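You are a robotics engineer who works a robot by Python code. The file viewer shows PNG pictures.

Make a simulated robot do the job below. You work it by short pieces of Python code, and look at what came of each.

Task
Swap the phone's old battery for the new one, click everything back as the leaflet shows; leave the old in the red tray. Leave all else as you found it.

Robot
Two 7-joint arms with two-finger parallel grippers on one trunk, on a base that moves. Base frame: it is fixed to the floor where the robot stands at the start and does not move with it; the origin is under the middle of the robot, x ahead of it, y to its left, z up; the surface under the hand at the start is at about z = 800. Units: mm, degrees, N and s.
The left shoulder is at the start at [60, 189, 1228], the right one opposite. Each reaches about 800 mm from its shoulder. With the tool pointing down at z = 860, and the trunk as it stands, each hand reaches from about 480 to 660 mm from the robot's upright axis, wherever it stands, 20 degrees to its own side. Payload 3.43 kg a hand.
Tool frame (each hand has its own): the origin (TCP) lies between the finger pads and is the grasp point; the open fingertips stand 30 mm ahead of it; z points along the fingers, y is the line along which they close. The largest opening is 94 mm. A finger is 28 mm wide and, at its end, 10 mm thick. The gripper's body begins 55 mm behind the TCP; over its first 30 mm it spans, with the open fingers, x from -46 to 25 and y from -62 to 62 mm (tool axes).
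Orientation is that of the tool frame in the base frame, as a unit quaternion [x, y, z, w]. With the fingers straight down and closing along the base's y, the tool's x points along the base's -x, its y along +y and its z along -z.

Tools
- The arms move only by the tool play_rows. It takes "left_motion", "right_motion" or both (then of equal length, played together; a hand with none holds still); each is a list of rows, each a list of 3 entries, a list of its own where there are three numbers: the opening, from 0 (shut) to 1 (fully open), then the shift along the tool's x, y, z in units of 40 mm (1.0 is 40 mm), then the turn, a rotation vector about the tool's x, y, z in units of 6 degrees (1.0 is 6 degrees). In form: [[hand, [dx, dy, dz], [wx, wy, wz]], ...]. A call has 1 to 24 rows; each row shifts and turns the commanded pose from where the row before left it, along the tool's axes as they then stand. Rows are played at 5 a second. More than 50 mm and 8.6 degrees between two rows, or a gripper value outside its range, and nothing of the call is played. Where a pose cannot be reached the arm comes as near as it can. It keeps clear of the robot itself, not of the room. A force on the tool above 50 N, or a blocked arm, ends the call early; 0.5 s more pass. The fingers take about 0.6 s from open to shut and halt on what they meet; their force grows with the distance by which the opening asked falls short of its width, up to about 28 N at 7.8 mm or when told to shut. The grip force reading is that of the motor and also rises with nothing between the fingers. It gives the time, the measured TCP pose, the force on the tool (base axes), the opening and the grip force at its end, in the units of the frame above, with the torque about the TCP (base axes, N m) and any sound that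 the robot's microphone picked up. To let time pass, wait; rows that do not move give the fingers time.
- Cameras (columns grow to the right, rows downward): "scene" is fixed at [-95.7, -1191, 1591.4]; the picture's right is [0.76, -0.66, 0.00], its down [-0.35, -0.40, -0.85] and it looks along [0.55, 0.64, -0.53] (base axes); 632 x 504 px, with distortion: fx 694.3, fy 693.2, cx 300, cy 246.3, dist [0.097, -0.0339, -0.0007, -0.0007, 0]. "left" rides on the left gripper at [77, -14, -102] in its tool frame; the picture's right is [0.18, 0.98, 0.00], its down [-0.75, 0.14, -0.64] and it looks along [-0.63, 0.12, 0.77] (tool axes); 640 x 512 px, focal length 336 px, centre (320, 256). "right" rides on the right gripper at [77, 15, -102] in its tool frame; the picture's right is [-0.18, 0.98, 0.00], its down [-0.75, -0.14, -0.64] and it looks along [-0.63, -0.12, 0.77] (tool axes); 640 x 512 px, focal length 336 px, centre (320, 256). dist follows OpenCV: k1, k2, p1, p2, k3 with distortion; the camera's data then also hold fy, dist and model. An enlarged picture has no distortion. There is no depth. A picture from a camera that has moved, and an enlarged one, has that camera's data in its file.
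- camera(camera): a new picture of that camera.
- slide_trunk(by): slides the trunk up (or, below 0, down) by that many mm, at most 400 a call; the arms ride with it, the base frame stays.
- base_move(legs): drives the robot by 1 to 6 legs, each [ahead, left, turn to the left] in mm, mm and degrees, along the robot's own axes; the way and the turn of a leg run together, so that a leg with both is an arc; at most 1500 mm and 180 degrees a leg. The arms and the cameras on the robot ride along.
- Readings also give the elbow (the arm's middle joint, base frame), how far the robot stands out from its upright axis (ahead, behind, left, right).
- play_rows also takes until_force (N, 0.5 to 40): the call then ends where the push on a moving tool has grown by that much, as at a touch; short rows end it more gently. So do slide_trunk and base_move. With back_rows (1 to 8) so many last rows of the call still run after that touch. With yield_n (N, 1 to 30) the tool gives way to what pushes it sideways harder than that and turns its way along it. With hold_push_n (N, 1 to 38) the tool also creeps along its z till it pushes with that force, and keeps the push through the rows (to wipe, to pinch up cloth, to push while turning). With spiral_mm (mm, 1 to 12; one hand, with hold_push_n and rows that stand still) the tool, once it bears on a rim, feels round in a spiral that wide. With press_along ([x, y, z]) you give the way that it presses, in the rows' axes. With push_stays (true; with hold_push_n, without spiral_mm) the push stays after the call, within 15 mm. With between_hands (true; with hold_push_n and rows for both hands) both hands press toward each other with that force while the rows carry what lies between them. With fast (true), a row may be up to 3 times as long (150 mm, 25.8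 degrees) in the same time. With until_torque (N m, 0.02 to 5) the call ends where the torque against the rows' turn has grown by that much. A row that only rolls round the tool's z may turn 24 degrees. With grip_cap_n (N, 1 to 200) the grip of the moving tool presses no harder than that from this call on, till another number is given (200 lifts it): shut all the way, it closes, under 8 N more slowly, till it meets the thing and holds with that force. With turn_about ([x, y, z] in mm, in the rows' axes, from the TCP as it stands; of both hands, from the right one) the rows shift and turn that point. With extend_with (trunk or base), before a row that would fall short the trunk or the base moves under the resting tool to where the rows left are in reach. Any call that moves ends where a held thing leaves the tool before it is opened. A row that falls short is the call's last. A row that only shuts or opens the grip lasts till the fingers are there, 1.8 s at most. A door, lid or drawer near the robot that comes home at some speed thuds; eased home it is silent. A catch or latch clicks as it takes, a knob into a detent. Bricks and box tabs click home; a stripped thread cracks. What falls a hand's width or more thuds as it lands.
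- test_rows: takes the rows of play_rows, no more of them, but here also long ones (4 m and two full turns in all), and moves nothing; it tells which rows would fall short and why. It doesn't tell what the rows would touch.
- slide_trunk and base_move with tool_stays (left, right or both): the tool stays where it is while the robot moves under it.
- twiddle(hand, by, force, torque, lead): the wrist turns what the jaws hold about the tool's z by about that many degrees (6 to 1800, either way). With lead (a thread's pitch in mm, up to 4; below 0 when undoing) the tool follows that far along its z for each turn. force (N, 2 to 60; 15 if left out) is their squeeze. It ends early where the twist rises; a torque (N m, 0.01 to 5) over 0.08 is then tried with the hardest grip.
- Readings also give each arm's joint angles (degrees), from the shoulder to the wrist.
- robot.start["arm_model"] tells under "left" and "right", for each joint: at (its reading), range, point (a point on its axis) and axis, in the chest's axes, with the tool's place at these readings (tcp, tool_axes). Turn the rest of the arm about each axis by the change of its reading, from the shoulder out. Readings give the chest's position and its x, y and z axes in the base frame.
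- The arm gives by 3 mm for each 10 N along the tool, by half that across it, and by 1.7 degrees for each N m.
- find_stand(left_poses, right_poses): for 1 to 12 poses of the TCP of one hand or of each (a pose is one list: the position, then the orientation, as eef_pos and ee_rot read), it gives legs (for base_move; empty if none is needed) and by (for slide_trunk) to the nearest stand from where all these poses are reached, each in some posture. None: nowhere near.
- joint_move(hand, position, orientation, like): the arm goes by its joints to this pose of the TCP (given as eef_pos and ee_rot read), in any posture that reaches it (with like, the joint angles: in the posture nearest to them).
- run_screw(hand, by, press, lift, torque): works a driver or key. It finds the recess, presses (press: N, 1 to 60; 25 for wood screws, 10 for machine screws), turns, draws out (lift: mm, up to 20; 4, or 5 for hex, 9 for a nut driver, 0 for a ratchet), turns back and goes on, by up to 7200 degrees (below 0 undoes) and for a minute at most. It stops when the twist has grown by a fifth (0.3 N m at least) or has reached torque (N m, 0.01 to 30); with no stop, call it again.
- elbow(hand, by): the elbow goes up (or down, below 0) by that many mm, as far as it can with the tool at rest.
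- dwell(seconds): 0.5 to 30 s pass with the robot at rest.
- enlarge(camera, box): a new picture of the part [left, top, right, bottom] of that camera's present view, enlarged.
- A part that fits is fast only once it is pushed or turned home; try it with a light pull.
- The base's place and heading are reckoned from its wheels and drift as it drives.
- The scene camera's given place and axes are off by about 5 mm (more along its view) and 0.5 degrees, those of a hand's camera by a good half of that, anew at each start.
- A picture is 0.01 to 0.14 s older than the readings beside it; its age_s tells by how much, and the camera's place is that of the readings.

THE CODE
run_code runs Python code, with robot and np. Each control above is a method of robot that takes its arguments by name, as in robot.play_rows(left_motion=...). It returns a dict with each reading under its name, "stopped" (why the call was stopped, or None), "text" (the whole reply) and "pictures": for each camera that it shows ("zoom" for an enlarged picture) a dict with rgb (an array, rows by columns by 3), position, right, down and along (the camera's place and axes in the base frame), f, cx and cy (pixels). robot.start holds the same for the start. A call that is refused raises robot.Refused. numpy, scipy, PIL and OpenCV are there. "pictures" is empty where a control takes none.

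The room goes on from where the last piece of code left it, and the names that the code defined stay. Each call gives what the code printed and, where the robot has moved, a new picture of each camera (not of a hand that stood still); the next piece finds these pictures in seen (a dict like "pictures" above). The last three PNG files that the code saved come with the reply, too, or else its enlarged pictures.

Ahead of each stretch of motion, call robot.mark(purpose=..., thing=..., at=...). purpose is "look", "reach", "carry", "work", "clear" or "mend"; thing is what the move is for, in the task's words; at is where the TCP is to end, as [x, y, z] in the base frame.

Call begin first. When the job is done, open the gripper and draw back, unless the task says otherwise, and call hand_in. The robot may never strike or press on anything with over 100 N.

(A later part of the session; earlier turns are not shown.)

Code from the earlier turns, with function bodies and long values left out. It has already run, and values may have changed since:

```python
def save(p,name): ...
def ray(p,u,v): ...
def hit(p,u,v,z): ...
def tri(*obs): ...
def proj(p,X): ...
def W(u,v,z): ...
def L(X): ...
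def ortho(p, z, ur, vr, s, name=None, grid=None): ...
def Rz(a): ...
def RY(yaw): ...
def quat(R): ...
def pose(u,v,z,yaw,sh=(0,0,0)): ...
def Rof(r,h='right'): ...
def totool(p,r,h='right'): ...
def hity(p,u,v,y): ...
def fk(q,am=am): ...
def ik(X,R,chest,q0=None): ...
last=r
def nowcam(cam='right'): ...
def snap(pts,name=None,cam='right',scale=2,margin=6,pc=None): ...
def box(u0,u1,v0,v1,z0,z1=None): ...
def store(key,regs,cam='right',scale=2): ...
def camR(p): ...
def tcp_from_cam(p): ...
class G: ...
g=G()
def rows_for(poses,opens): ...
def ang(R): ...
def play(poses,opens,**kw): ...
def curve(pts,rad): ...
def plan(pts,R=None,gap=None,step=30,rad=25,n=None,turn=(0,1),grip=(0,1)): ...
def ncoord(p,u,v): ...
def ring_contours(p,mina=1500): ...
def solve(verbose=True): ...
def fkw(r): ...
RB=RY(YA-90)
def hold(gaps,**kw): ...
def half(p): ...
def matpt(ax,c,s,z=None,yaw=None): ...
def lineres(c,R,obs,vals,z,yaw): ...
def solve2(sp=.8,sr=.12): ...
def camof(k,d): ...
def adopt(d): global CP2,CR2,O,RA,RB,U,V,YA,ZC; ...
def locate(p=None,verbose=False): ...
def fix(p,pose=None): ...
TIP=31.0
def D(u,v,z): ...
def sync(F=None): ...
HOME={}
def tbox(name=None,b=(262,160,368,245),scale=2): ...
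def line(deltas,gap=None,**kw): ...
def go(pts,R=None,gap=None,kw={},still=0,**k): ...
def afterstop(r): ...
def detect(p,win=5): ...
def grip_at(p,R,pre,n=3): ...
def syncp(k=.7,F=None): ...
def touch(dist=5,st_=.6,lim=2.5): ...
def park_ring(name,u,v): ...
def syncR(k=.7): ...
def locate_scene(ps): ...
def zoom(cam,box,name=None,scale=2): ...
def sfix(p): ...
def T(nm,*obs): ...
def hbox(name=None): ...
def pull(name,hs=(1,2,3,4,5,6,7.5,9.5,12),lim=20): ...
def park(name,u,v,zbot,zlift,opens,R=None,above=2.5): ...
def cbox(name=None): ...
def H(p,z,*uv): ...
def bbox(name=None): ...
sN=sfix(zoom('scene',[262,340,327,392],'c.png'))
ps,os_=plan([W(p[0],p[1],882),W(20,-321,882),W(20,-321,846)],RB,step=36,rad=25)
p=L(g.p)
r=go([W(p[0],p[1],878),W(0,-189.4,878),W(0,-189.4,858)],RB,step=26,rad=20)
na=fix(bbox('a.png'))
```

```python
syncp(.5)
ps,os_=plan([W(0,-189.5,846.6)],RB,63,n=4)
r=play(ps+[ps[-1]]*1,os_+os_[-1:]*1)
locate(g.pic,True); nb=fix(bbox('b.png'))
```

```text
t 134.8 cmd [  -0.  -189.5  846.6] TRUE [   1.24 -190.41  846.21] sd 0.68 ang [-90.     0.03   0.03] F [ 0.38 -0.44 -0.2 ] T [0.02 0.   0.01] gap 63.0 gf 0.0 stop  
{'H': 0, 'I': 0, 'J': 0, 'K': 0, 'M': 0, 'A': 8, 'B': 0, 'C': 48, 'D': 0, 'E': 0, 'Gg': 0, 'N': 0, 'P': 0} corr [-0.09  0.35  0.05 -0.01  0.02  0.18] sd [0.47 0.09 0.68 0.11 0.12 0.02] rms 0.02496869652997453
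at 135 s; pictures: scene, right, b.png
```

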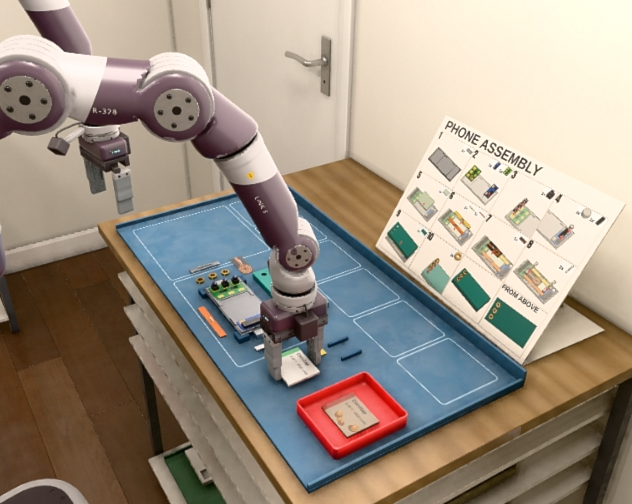

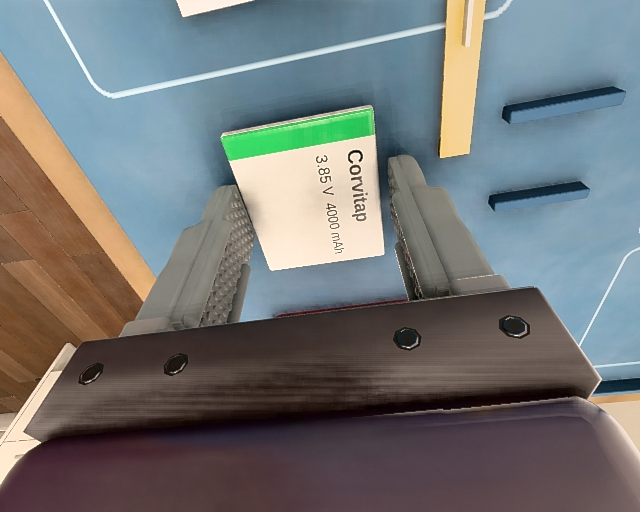

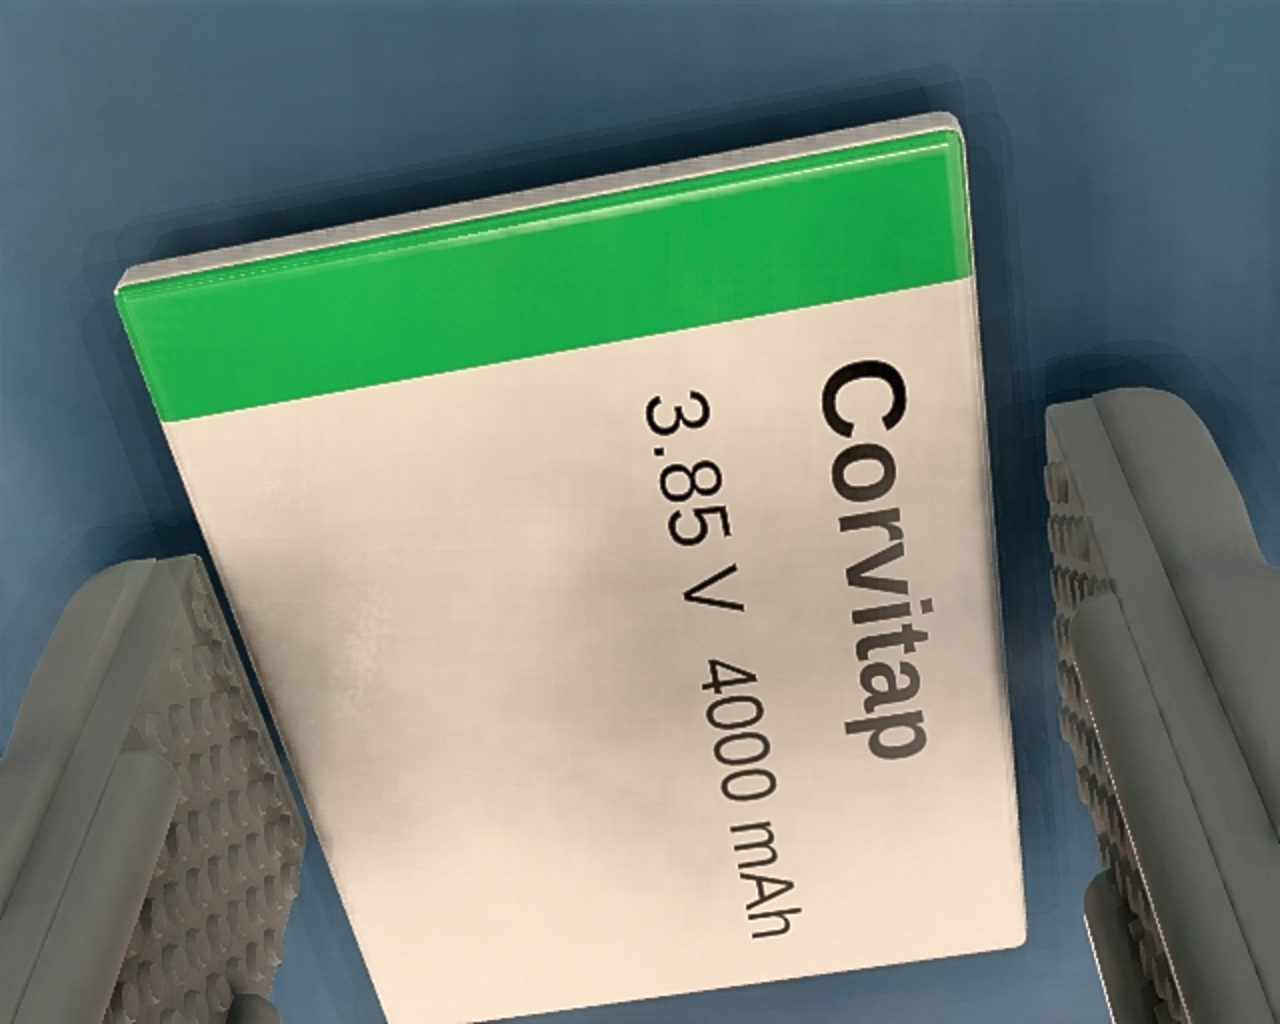

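```python
syncp(.8)
r=grip_at(W(0,-189.7,846.7),RB,59,n=1)
nb=bbox('b.png')
if 55<last['right_finger_gap']<59:
    robot.mark(purpose='carry',thing='new battery',at=list(W(0,-8,851.5)))
    syncp(.4); p=L(g.p)
    r=go([W(p[0],p[1],876),W(0,-8,876),W(0,-8,858)],RB,step=26,rad=18,still=2)
    nc=bbox('a.png'); locate(g.pic,True)
```

```text
t 135.9 cmd [   0.  -189.7  846.7] TRUE [  -0.1 -190.3  845.1] sd 0.69 ang [-90.01  -0.02   0.07] Fmean [-0.13 -0.1   0.26] T [ 0.01 -0.01 -0.02] gap 56.9 gf 28.3 stop  
t 139.8 cmd [ -0.  -8. 858.] TRUE [ -2.91  -8.64 859.56] sd 0.15 ang [-90.    -0.16  -0.05] Fmean [ 0.05  0.13 -0.6 ] T [ 0.01 -0.01  0.  ] gap 56.9 gf 27.9 stop  
{'H': 33, 'I': 6, 'J': 7, 'K': 10, 'M': 11, 'A': 39, 'B': 0, 'C': 0, 'D': 0, 'E': 0, 'Gg': 0, 'N': 0, 'P': 0} corr [ 0.16 -0.64  0.34 -0.05 -0.01  0.17] sd [0.1  0.15 0.07 0.02 0.06 0.02] rms 0.02329965442101373
at 140 s; pictures: scene, right, b.png, a.png
```

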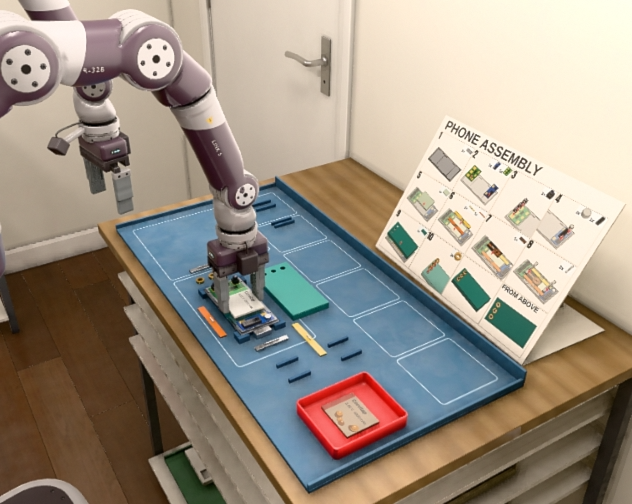

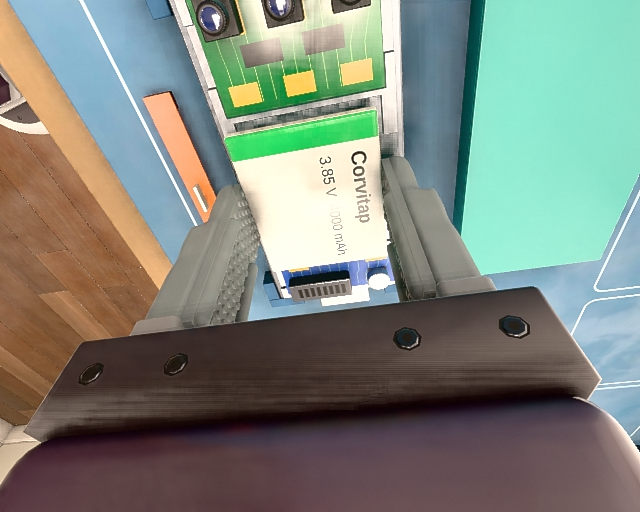

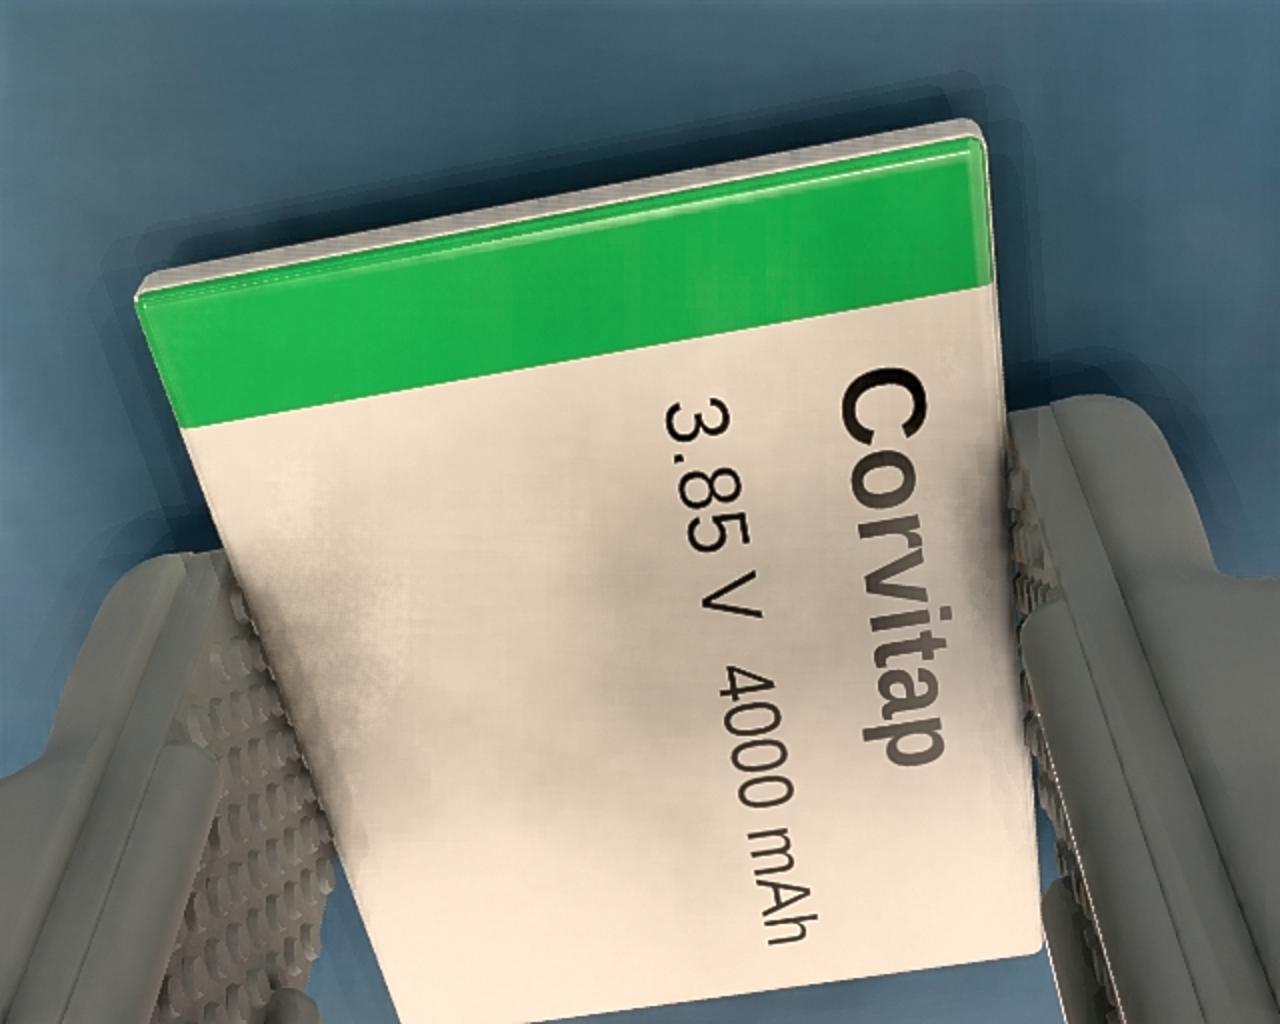

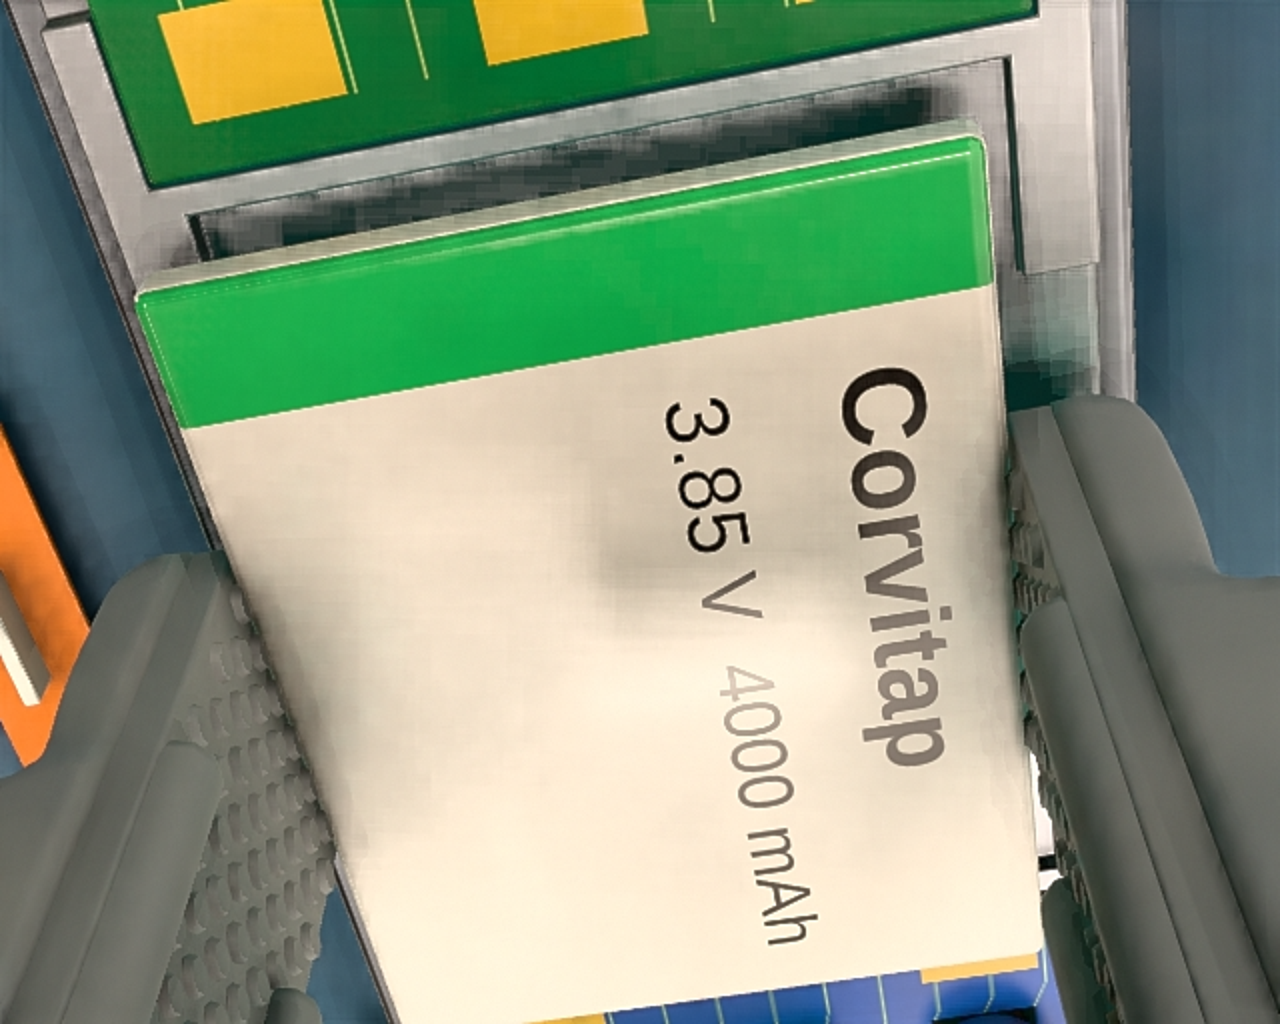

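```python
def step_to(p,R=None,k=.8,n=3,still=1,kR=.5,F=None,**kw):
    syncp(k,F); 
    if R is not None: syncR(kR)
    ps,os_=plan([p],R,None,n=n)
    r=play(ps+[ps[-1]]*still,os_+os_[-1:]*still,**kw)
    print('     err',L(g.cp)-L(p)); return r
tb=HOME['old']['p']
r=step_to(tb+D(0,0,3.8),RB,k=.8)
```

```text
t 140.7 cmd [  0.04  -7.84 854.9 ] TRUE [  0.26  -6.53 854.43] sd 0.17 ang [-89.98  -0.1   -0.1 ] F [-0.81 -1.16  0.2 ] T [0.02 0.01 0.02] gap 56.9 gf 27.8 stop  
     err [ 0.21  1.31 -0.47]
at 141 s; pictures: scene, right
```

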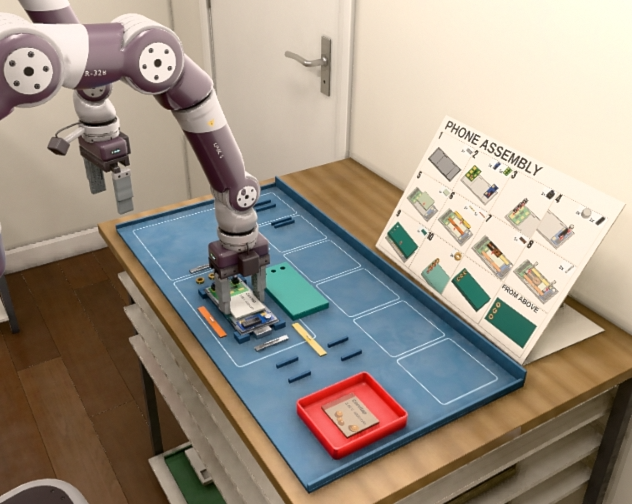

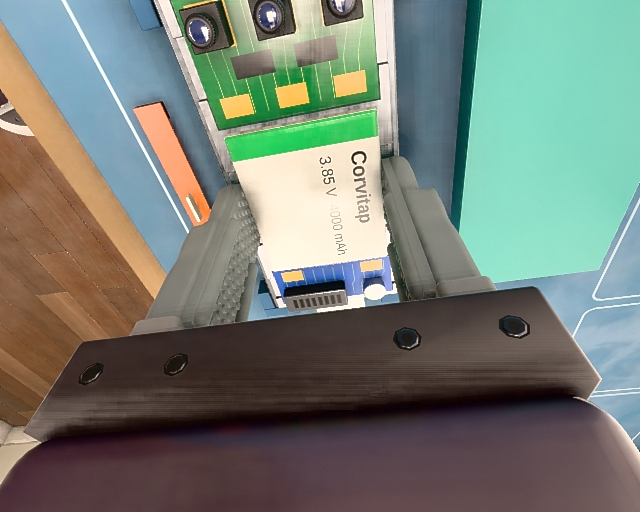

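```python
syncp(.7)
ps=[(tb+D(0,0,h),RB) for h in (3.4,2.8,2.0,1.2,1.2,1.2)]
r=play(ps,[0]*6); print(L(g.cp)-L(tb)); z=bbox('a.png')
```

```text
t 142.0 cmd [  0.04  -7.84 852.3 ] TRUE [  0.32  -8.05 852.61] sd 0.18 ang [-89.99  -0.11  -0.08] Fmean [-0.06  0.11 -0.9 ] T [0.05 0.02 0.01] gap 56.9 gf 28.2 stop  
[ 0.27 -0.22  1.51]
at 142 s; pictures: scene, a.png
```

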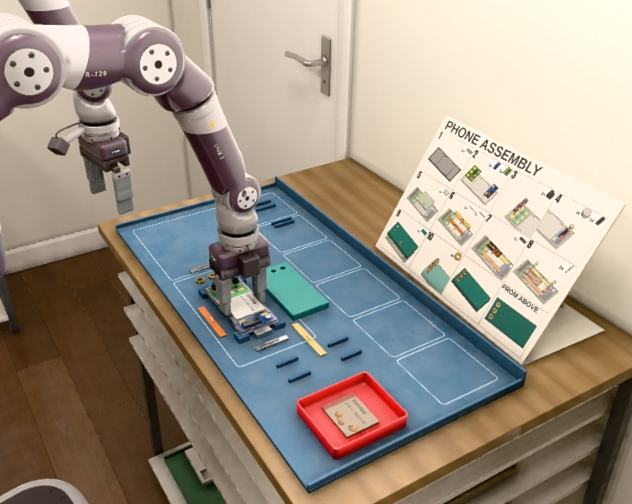

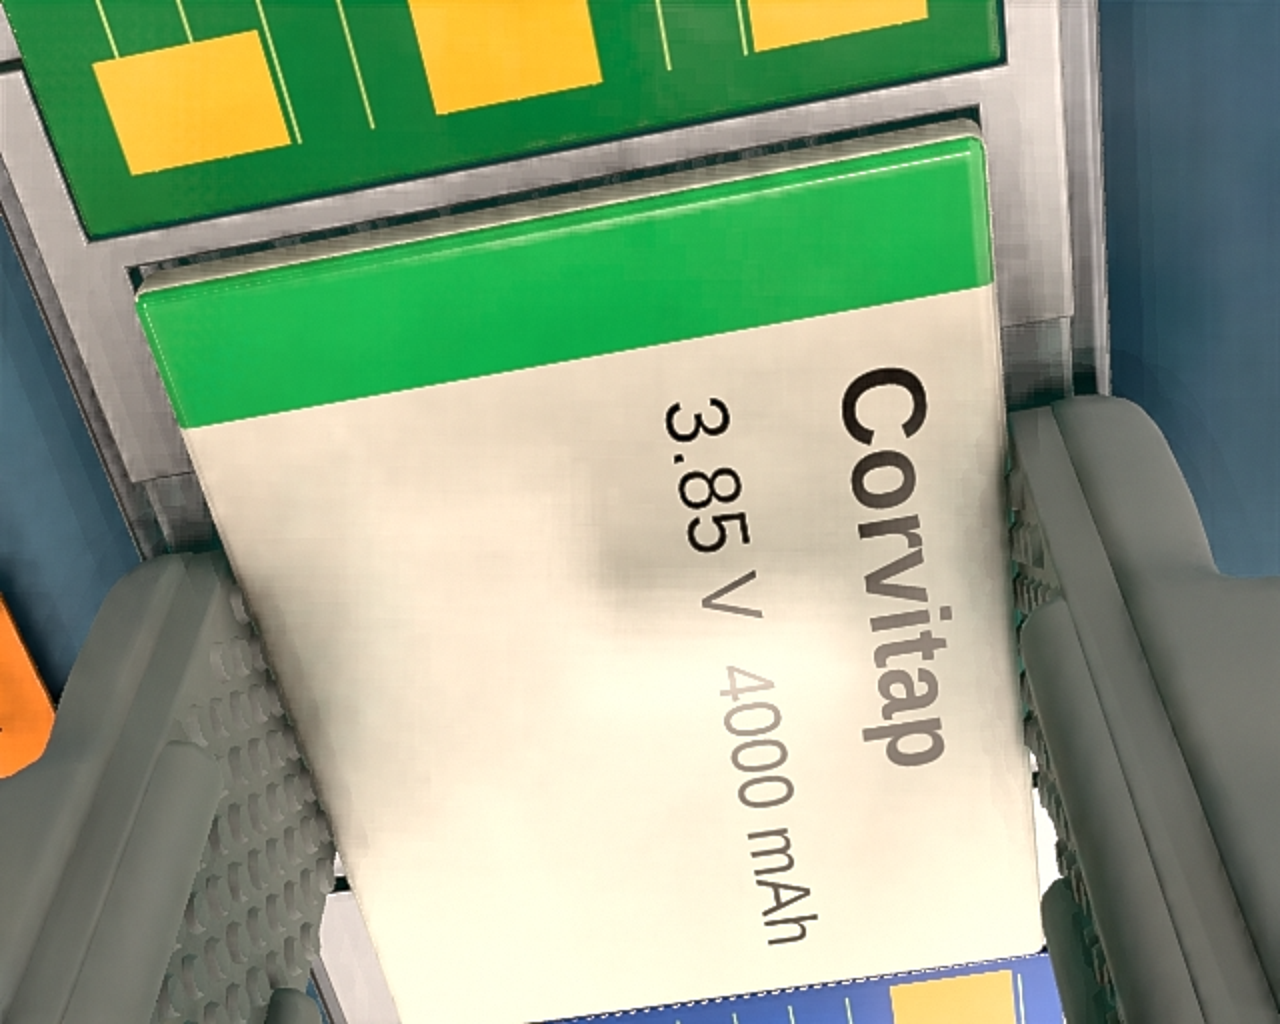

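```python
robot.mark(purpose='work',thing='new battery',at=list(tb))
r=line([D(-.15,0,-h) for h in (.7,1.4,2.1,2.8,3.4,3.4,3.4)]); print(L(g.cp)-L(tb)); z=bbox('a.png')
s=zoom('scene',[215,283,285,339],'c.png')
```

```text
t 143.5 cmd [ -0.11  -7.84 848.9 ] TRUE [  0.29  -7.63 852.12] sd 0.18 ang [-89.98  -0.28  -0.11] Fmean [-5.46 -3.15  8.88] T [ 0.02 -0.08  0.04] gap 56.9 gf 27.4 stop  
[0.25 0.21 1.01]
at 144 s; pictures: scene, a.png, c.png
```

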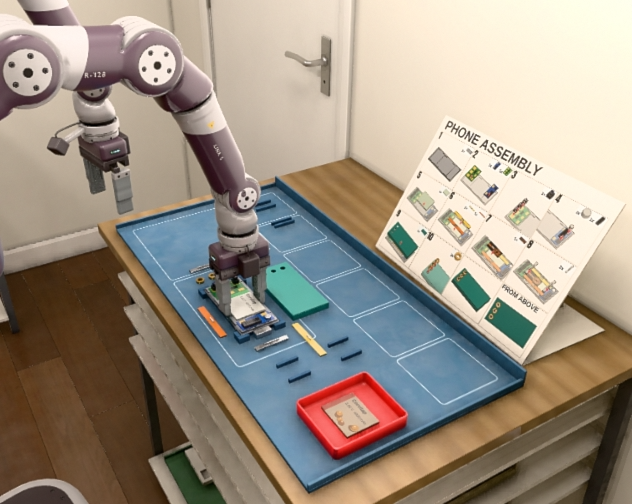

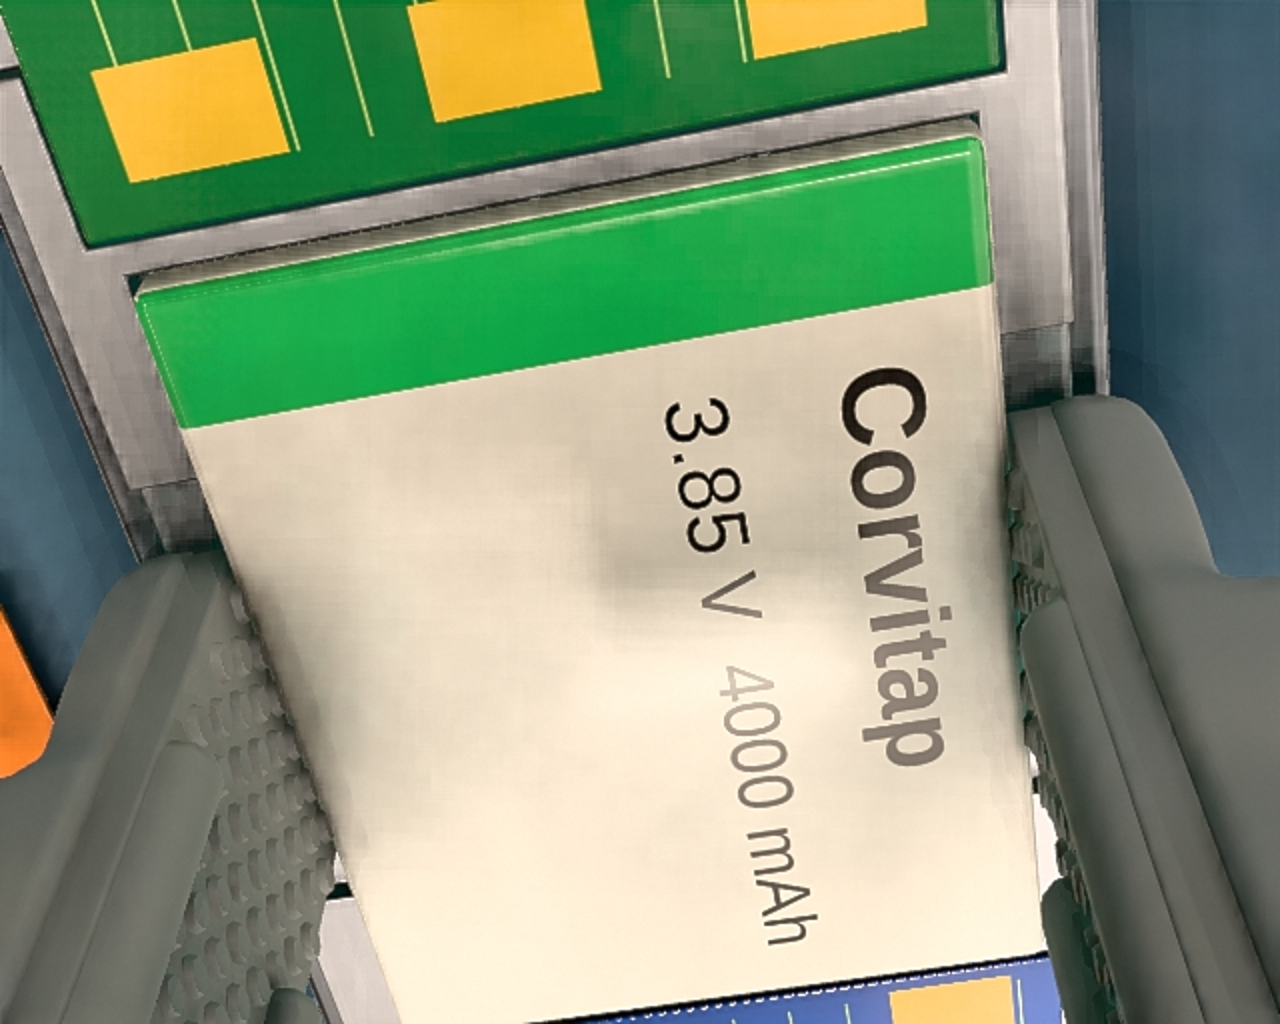

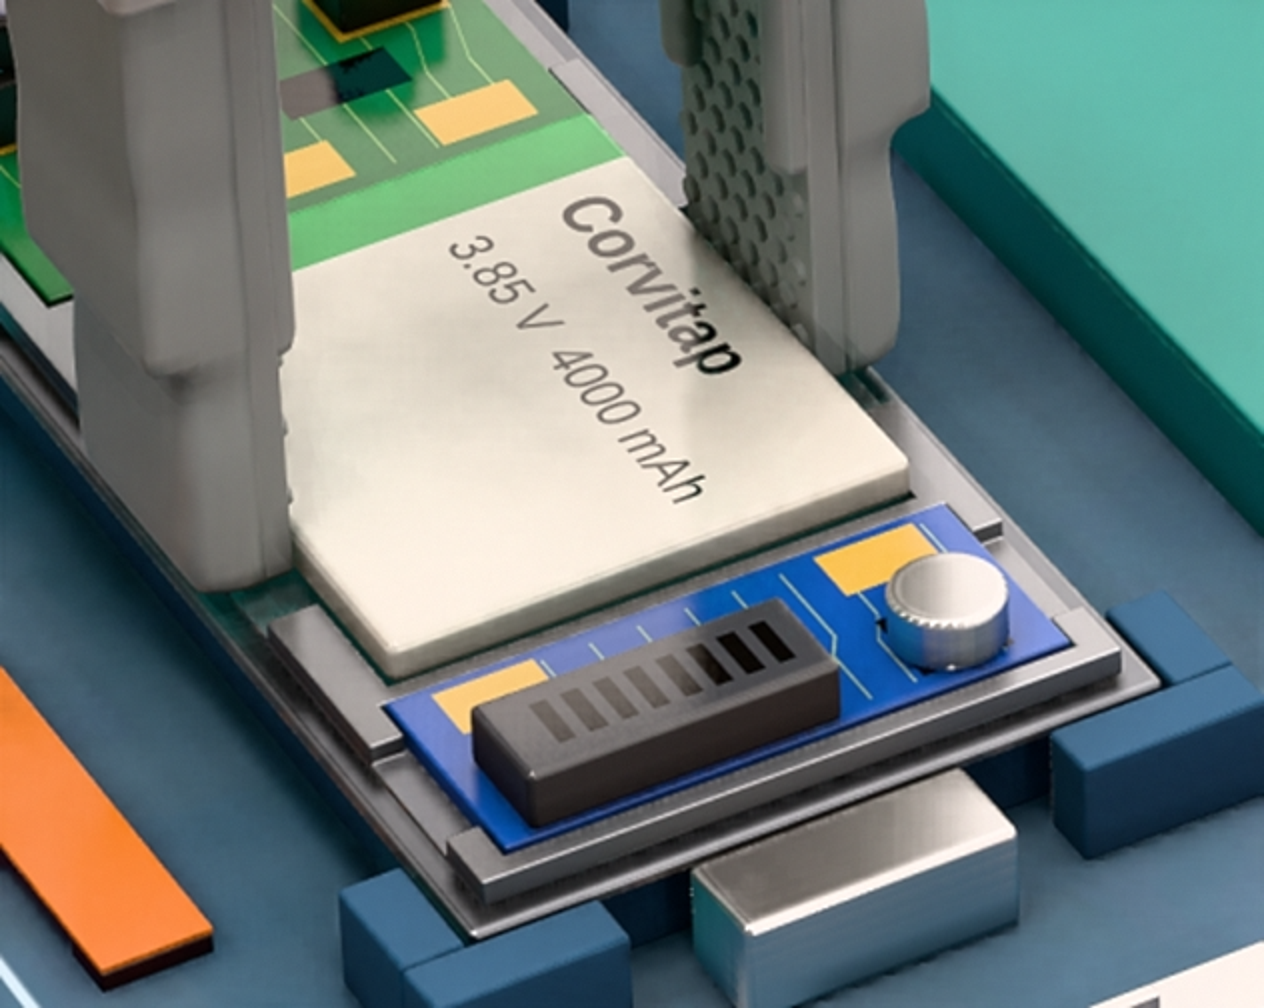

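```python
r=line([D(-.6,-.4,1.6),D(-1.3,-.75,2.0),D(-1.3,-.75,1.5),D(-1.3,-.75,.9),D(-1.3,-.75,.9),D(-1.3,-.75,.9)]); print(L(g.cp)-L(tb)); z=bbox('a.png')
s=zoom('scene',[215,283,285,339],'c.png')
```

```text
t 144.8 cmd [ -1.41  -8.59 849.8 ] TRUE [ -0.02  -7.92 851.  ] sd 0.17 ang [-89.99  -0.09  -0.02] Fmean [-0.76 -0.33  2.99] T [0.07 0.03 0.02] gap 56.9 gf 27.6 stop  
[-0.06 -0.08 -0.11]
at 145 s; pictures: scene, a.png, c.png
```

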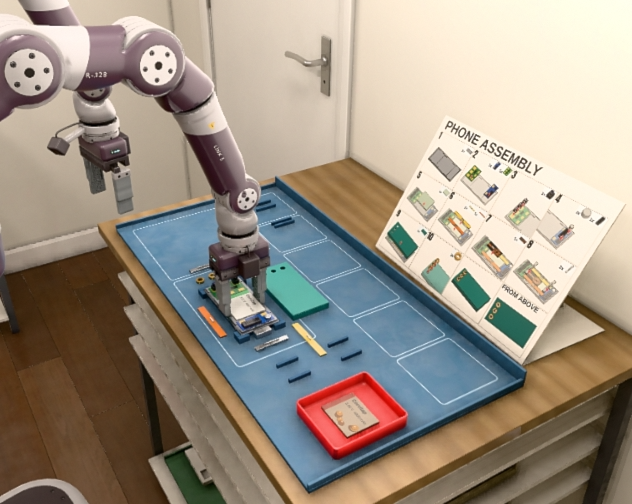

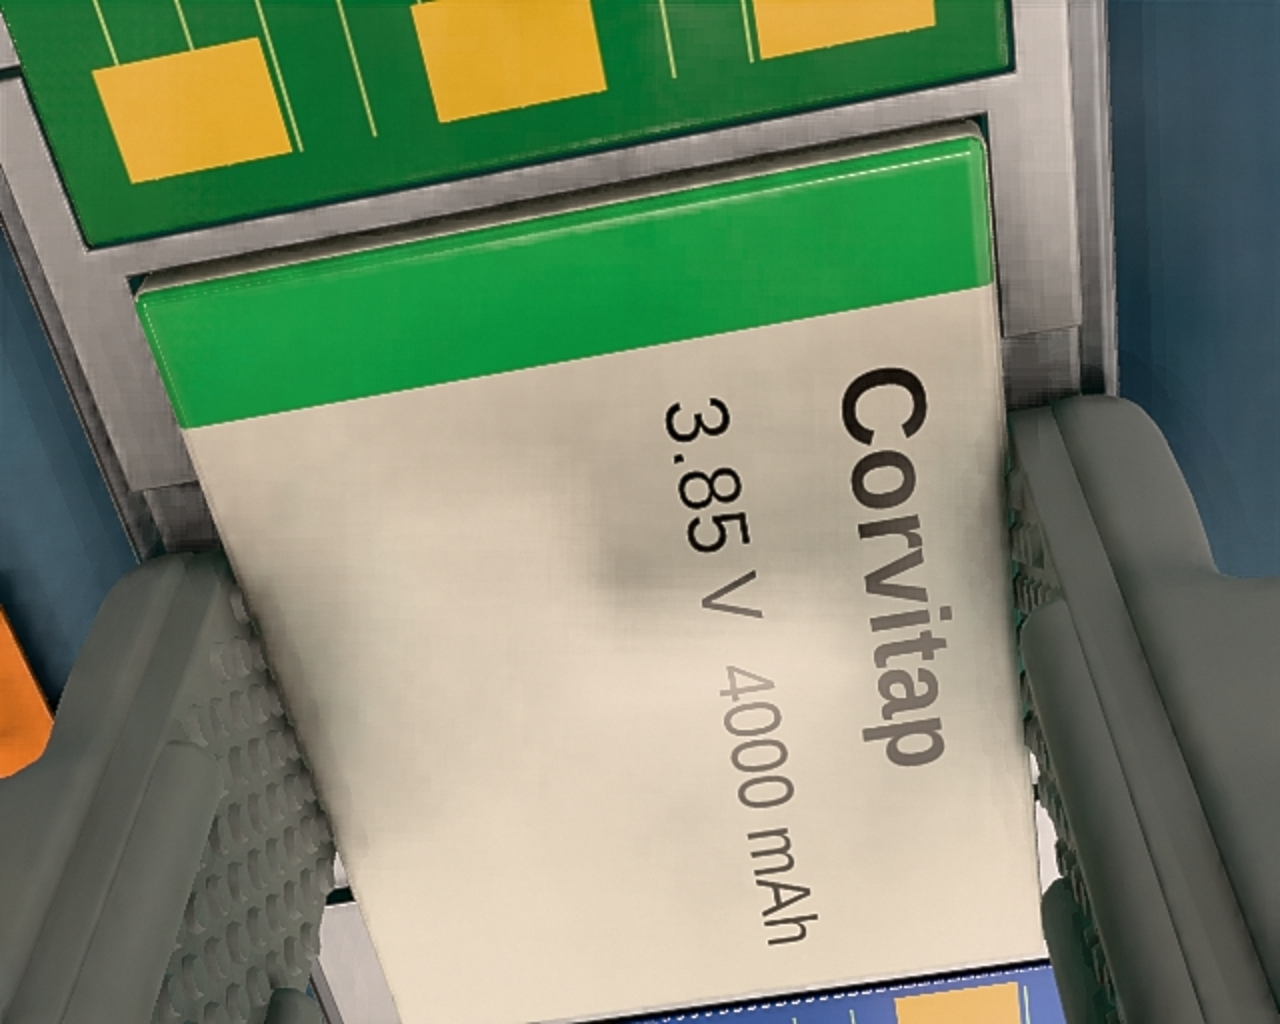

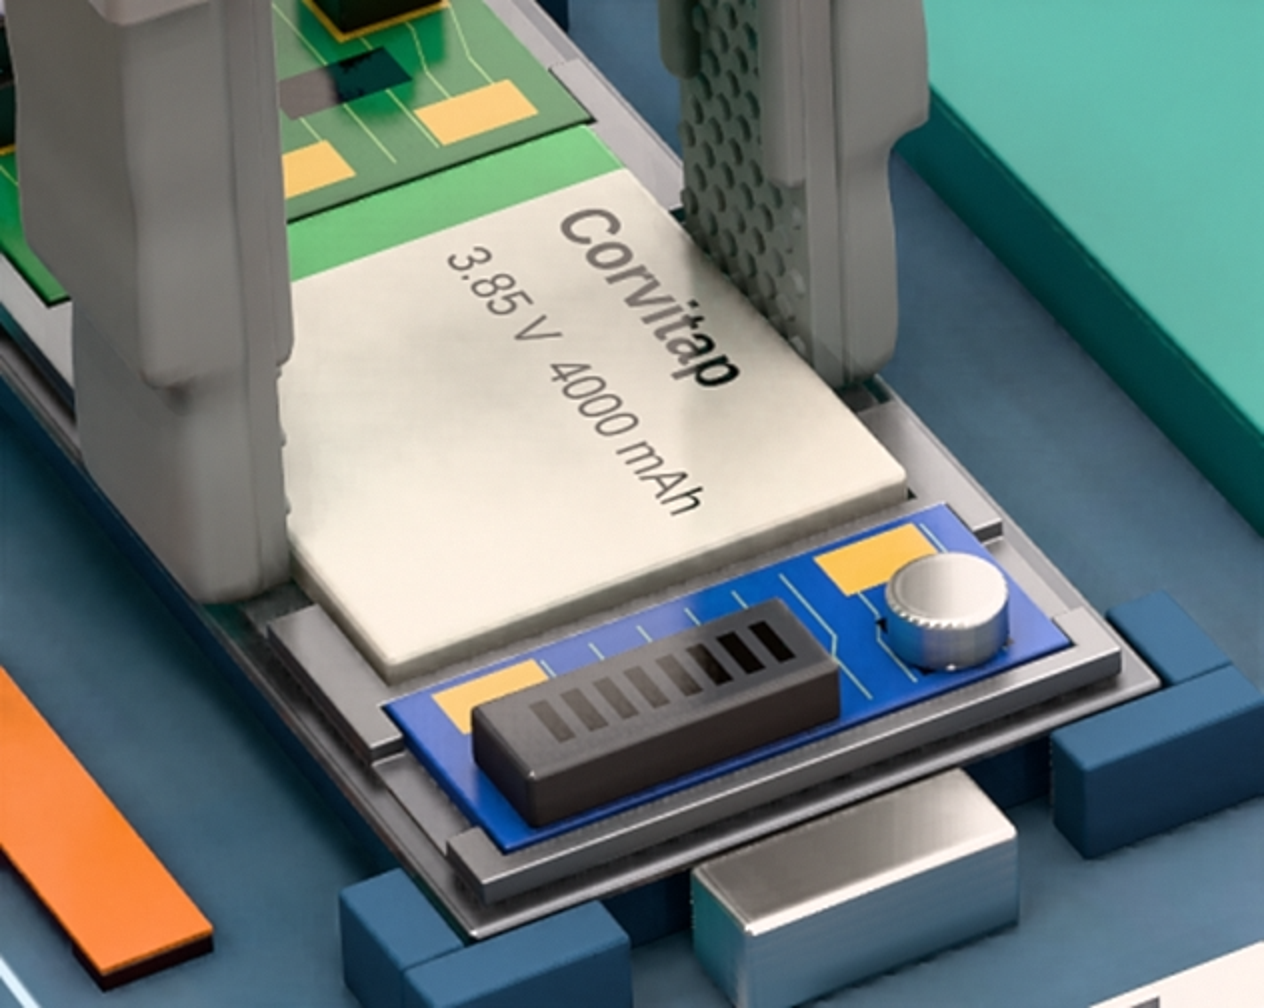

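```python
syncp(1,g.F)
robot.mark(purpose='work',thing='new battery',at=list(W(0,-8,856)))
p0=g.p.copy()
ps=[(p0+D(0,0,h),RB) for h in (.3,.6,4,9,12,12,12,10,8)]
r=play(ps,[x/94 for x in (60,62,62,62,40,15,9,9,9)])
s=zoom('scene',[215,283,285,339],'b.png')
syncp(.5)
def press(zc,F=14,st_=.8,still=2):
    # go down to the touch height zc, then load the arm's spring to about F
    z0=g.p[2];z1=zc-.3*F;n=max(2,int(np.ceil((z0-z1)/st_)))
    hs=list(np.linspace(0,z1-z0,n+1)[1:]);return line([D(0,0,h) for h in hs+hs[-1:]*still])
r=press(825.15+TIP,14,1.2)
s=zoom('scene',[215,283,285,339],'c.png')
```

```text
t 147.7 cmd [  0.1   -7.87 858.1 ] TRUE [ -1.05  -8.11 856.41] sd 0.14 ang [-90.05  -0.05  -0.14] F [ 0.3   0.05 -0.1 ] T [-0.02  0.03 -0.01] gap 8.8 gf 0.1 stop  
t 149.2 cmd [ -0.48  -7.99 851.95] TRUE [ -0.2   -8.23 855.98] sd 0.12 ang [-90.02  -0.1   -0.11] Fmean [-1.66  0.71 10.01] T [ 0.07  0.12 -0.02] gap 8.9 gf 0.5 stop
at 149 s; pictures: scene, right, b.png, c.png
```

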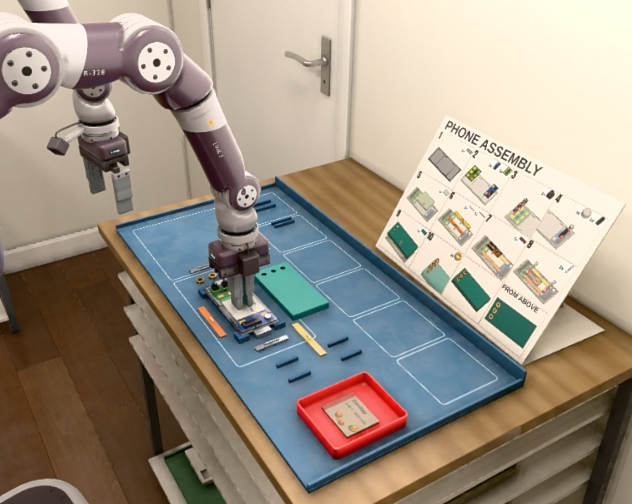

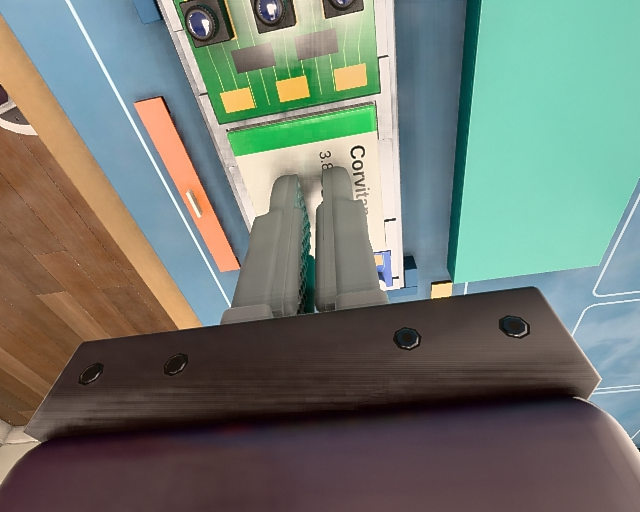

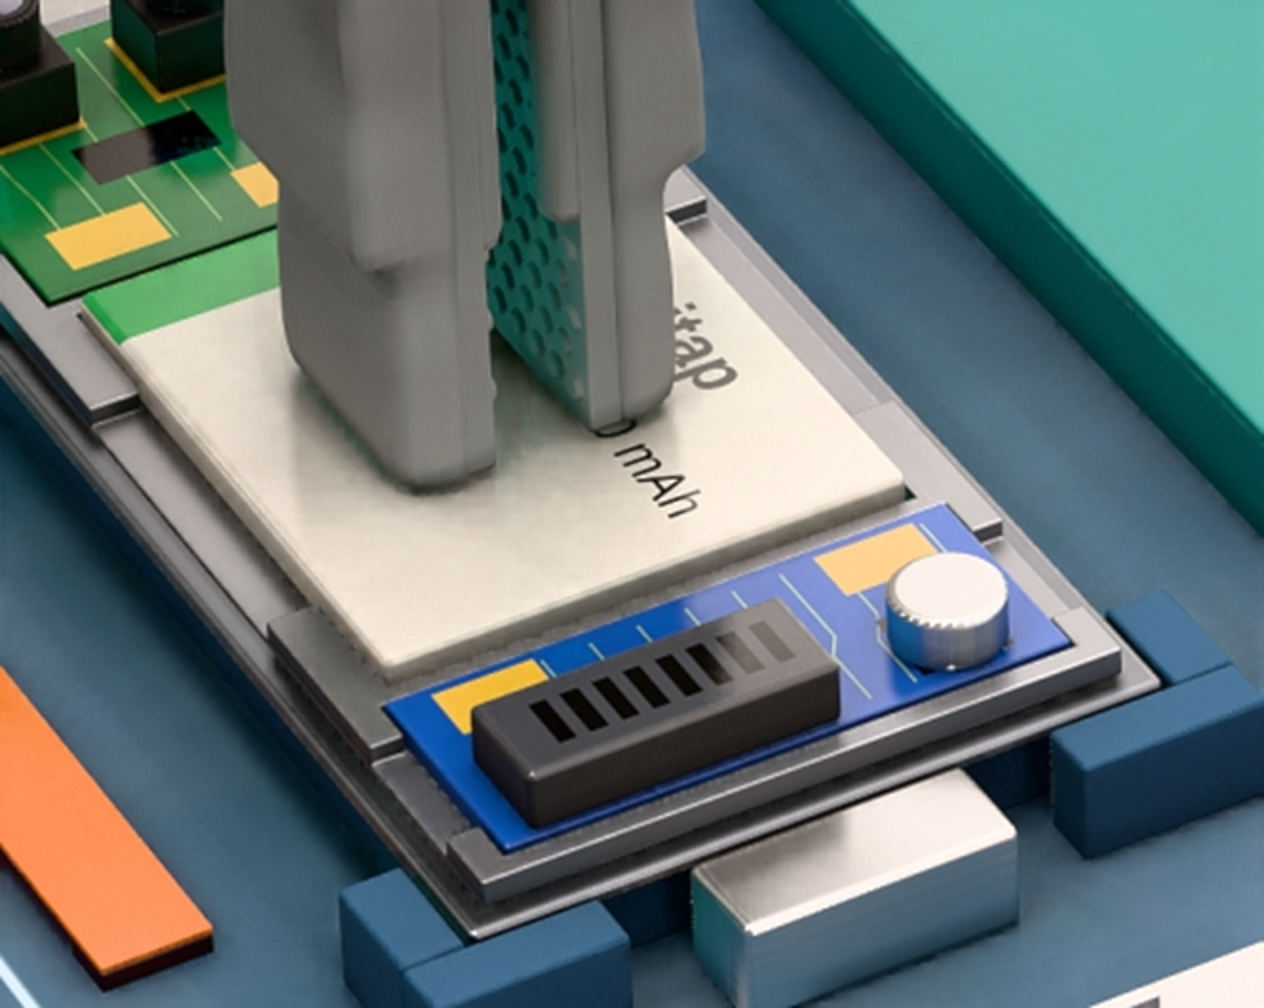

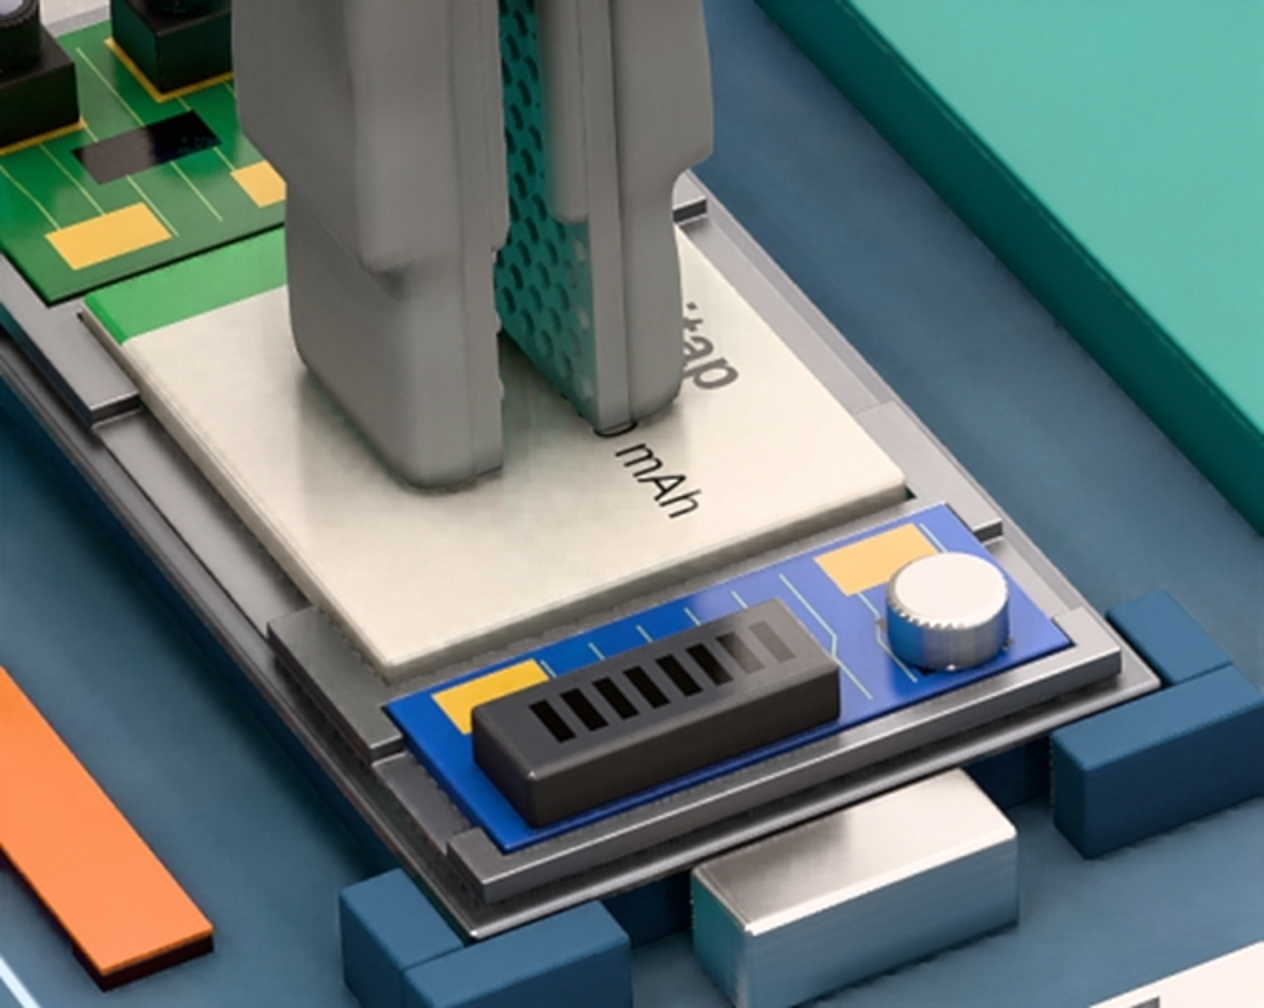

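```python
r=line([D(0,0,-h) for h in (1,2,2,2)])
q=fix(zoom('right',[120,85,280,285-72],'b.png')); q2=fix(zoom('right',[150,170,290,282],'c.png'))
```

```text
t 150.1 cmd [ -0.48  -7.99 849.95] TRUE [ -0.28  -8.1  855.95] sd 0.13 ang [-90.03  -0.18  -0.12] Fmean [-0.99 -1.15 15.03] T [ 0.02  0.14 -0.02] gap 8.9 gf 0.4 stop
at 150 s; pictures: scene, b.png, c.png
```

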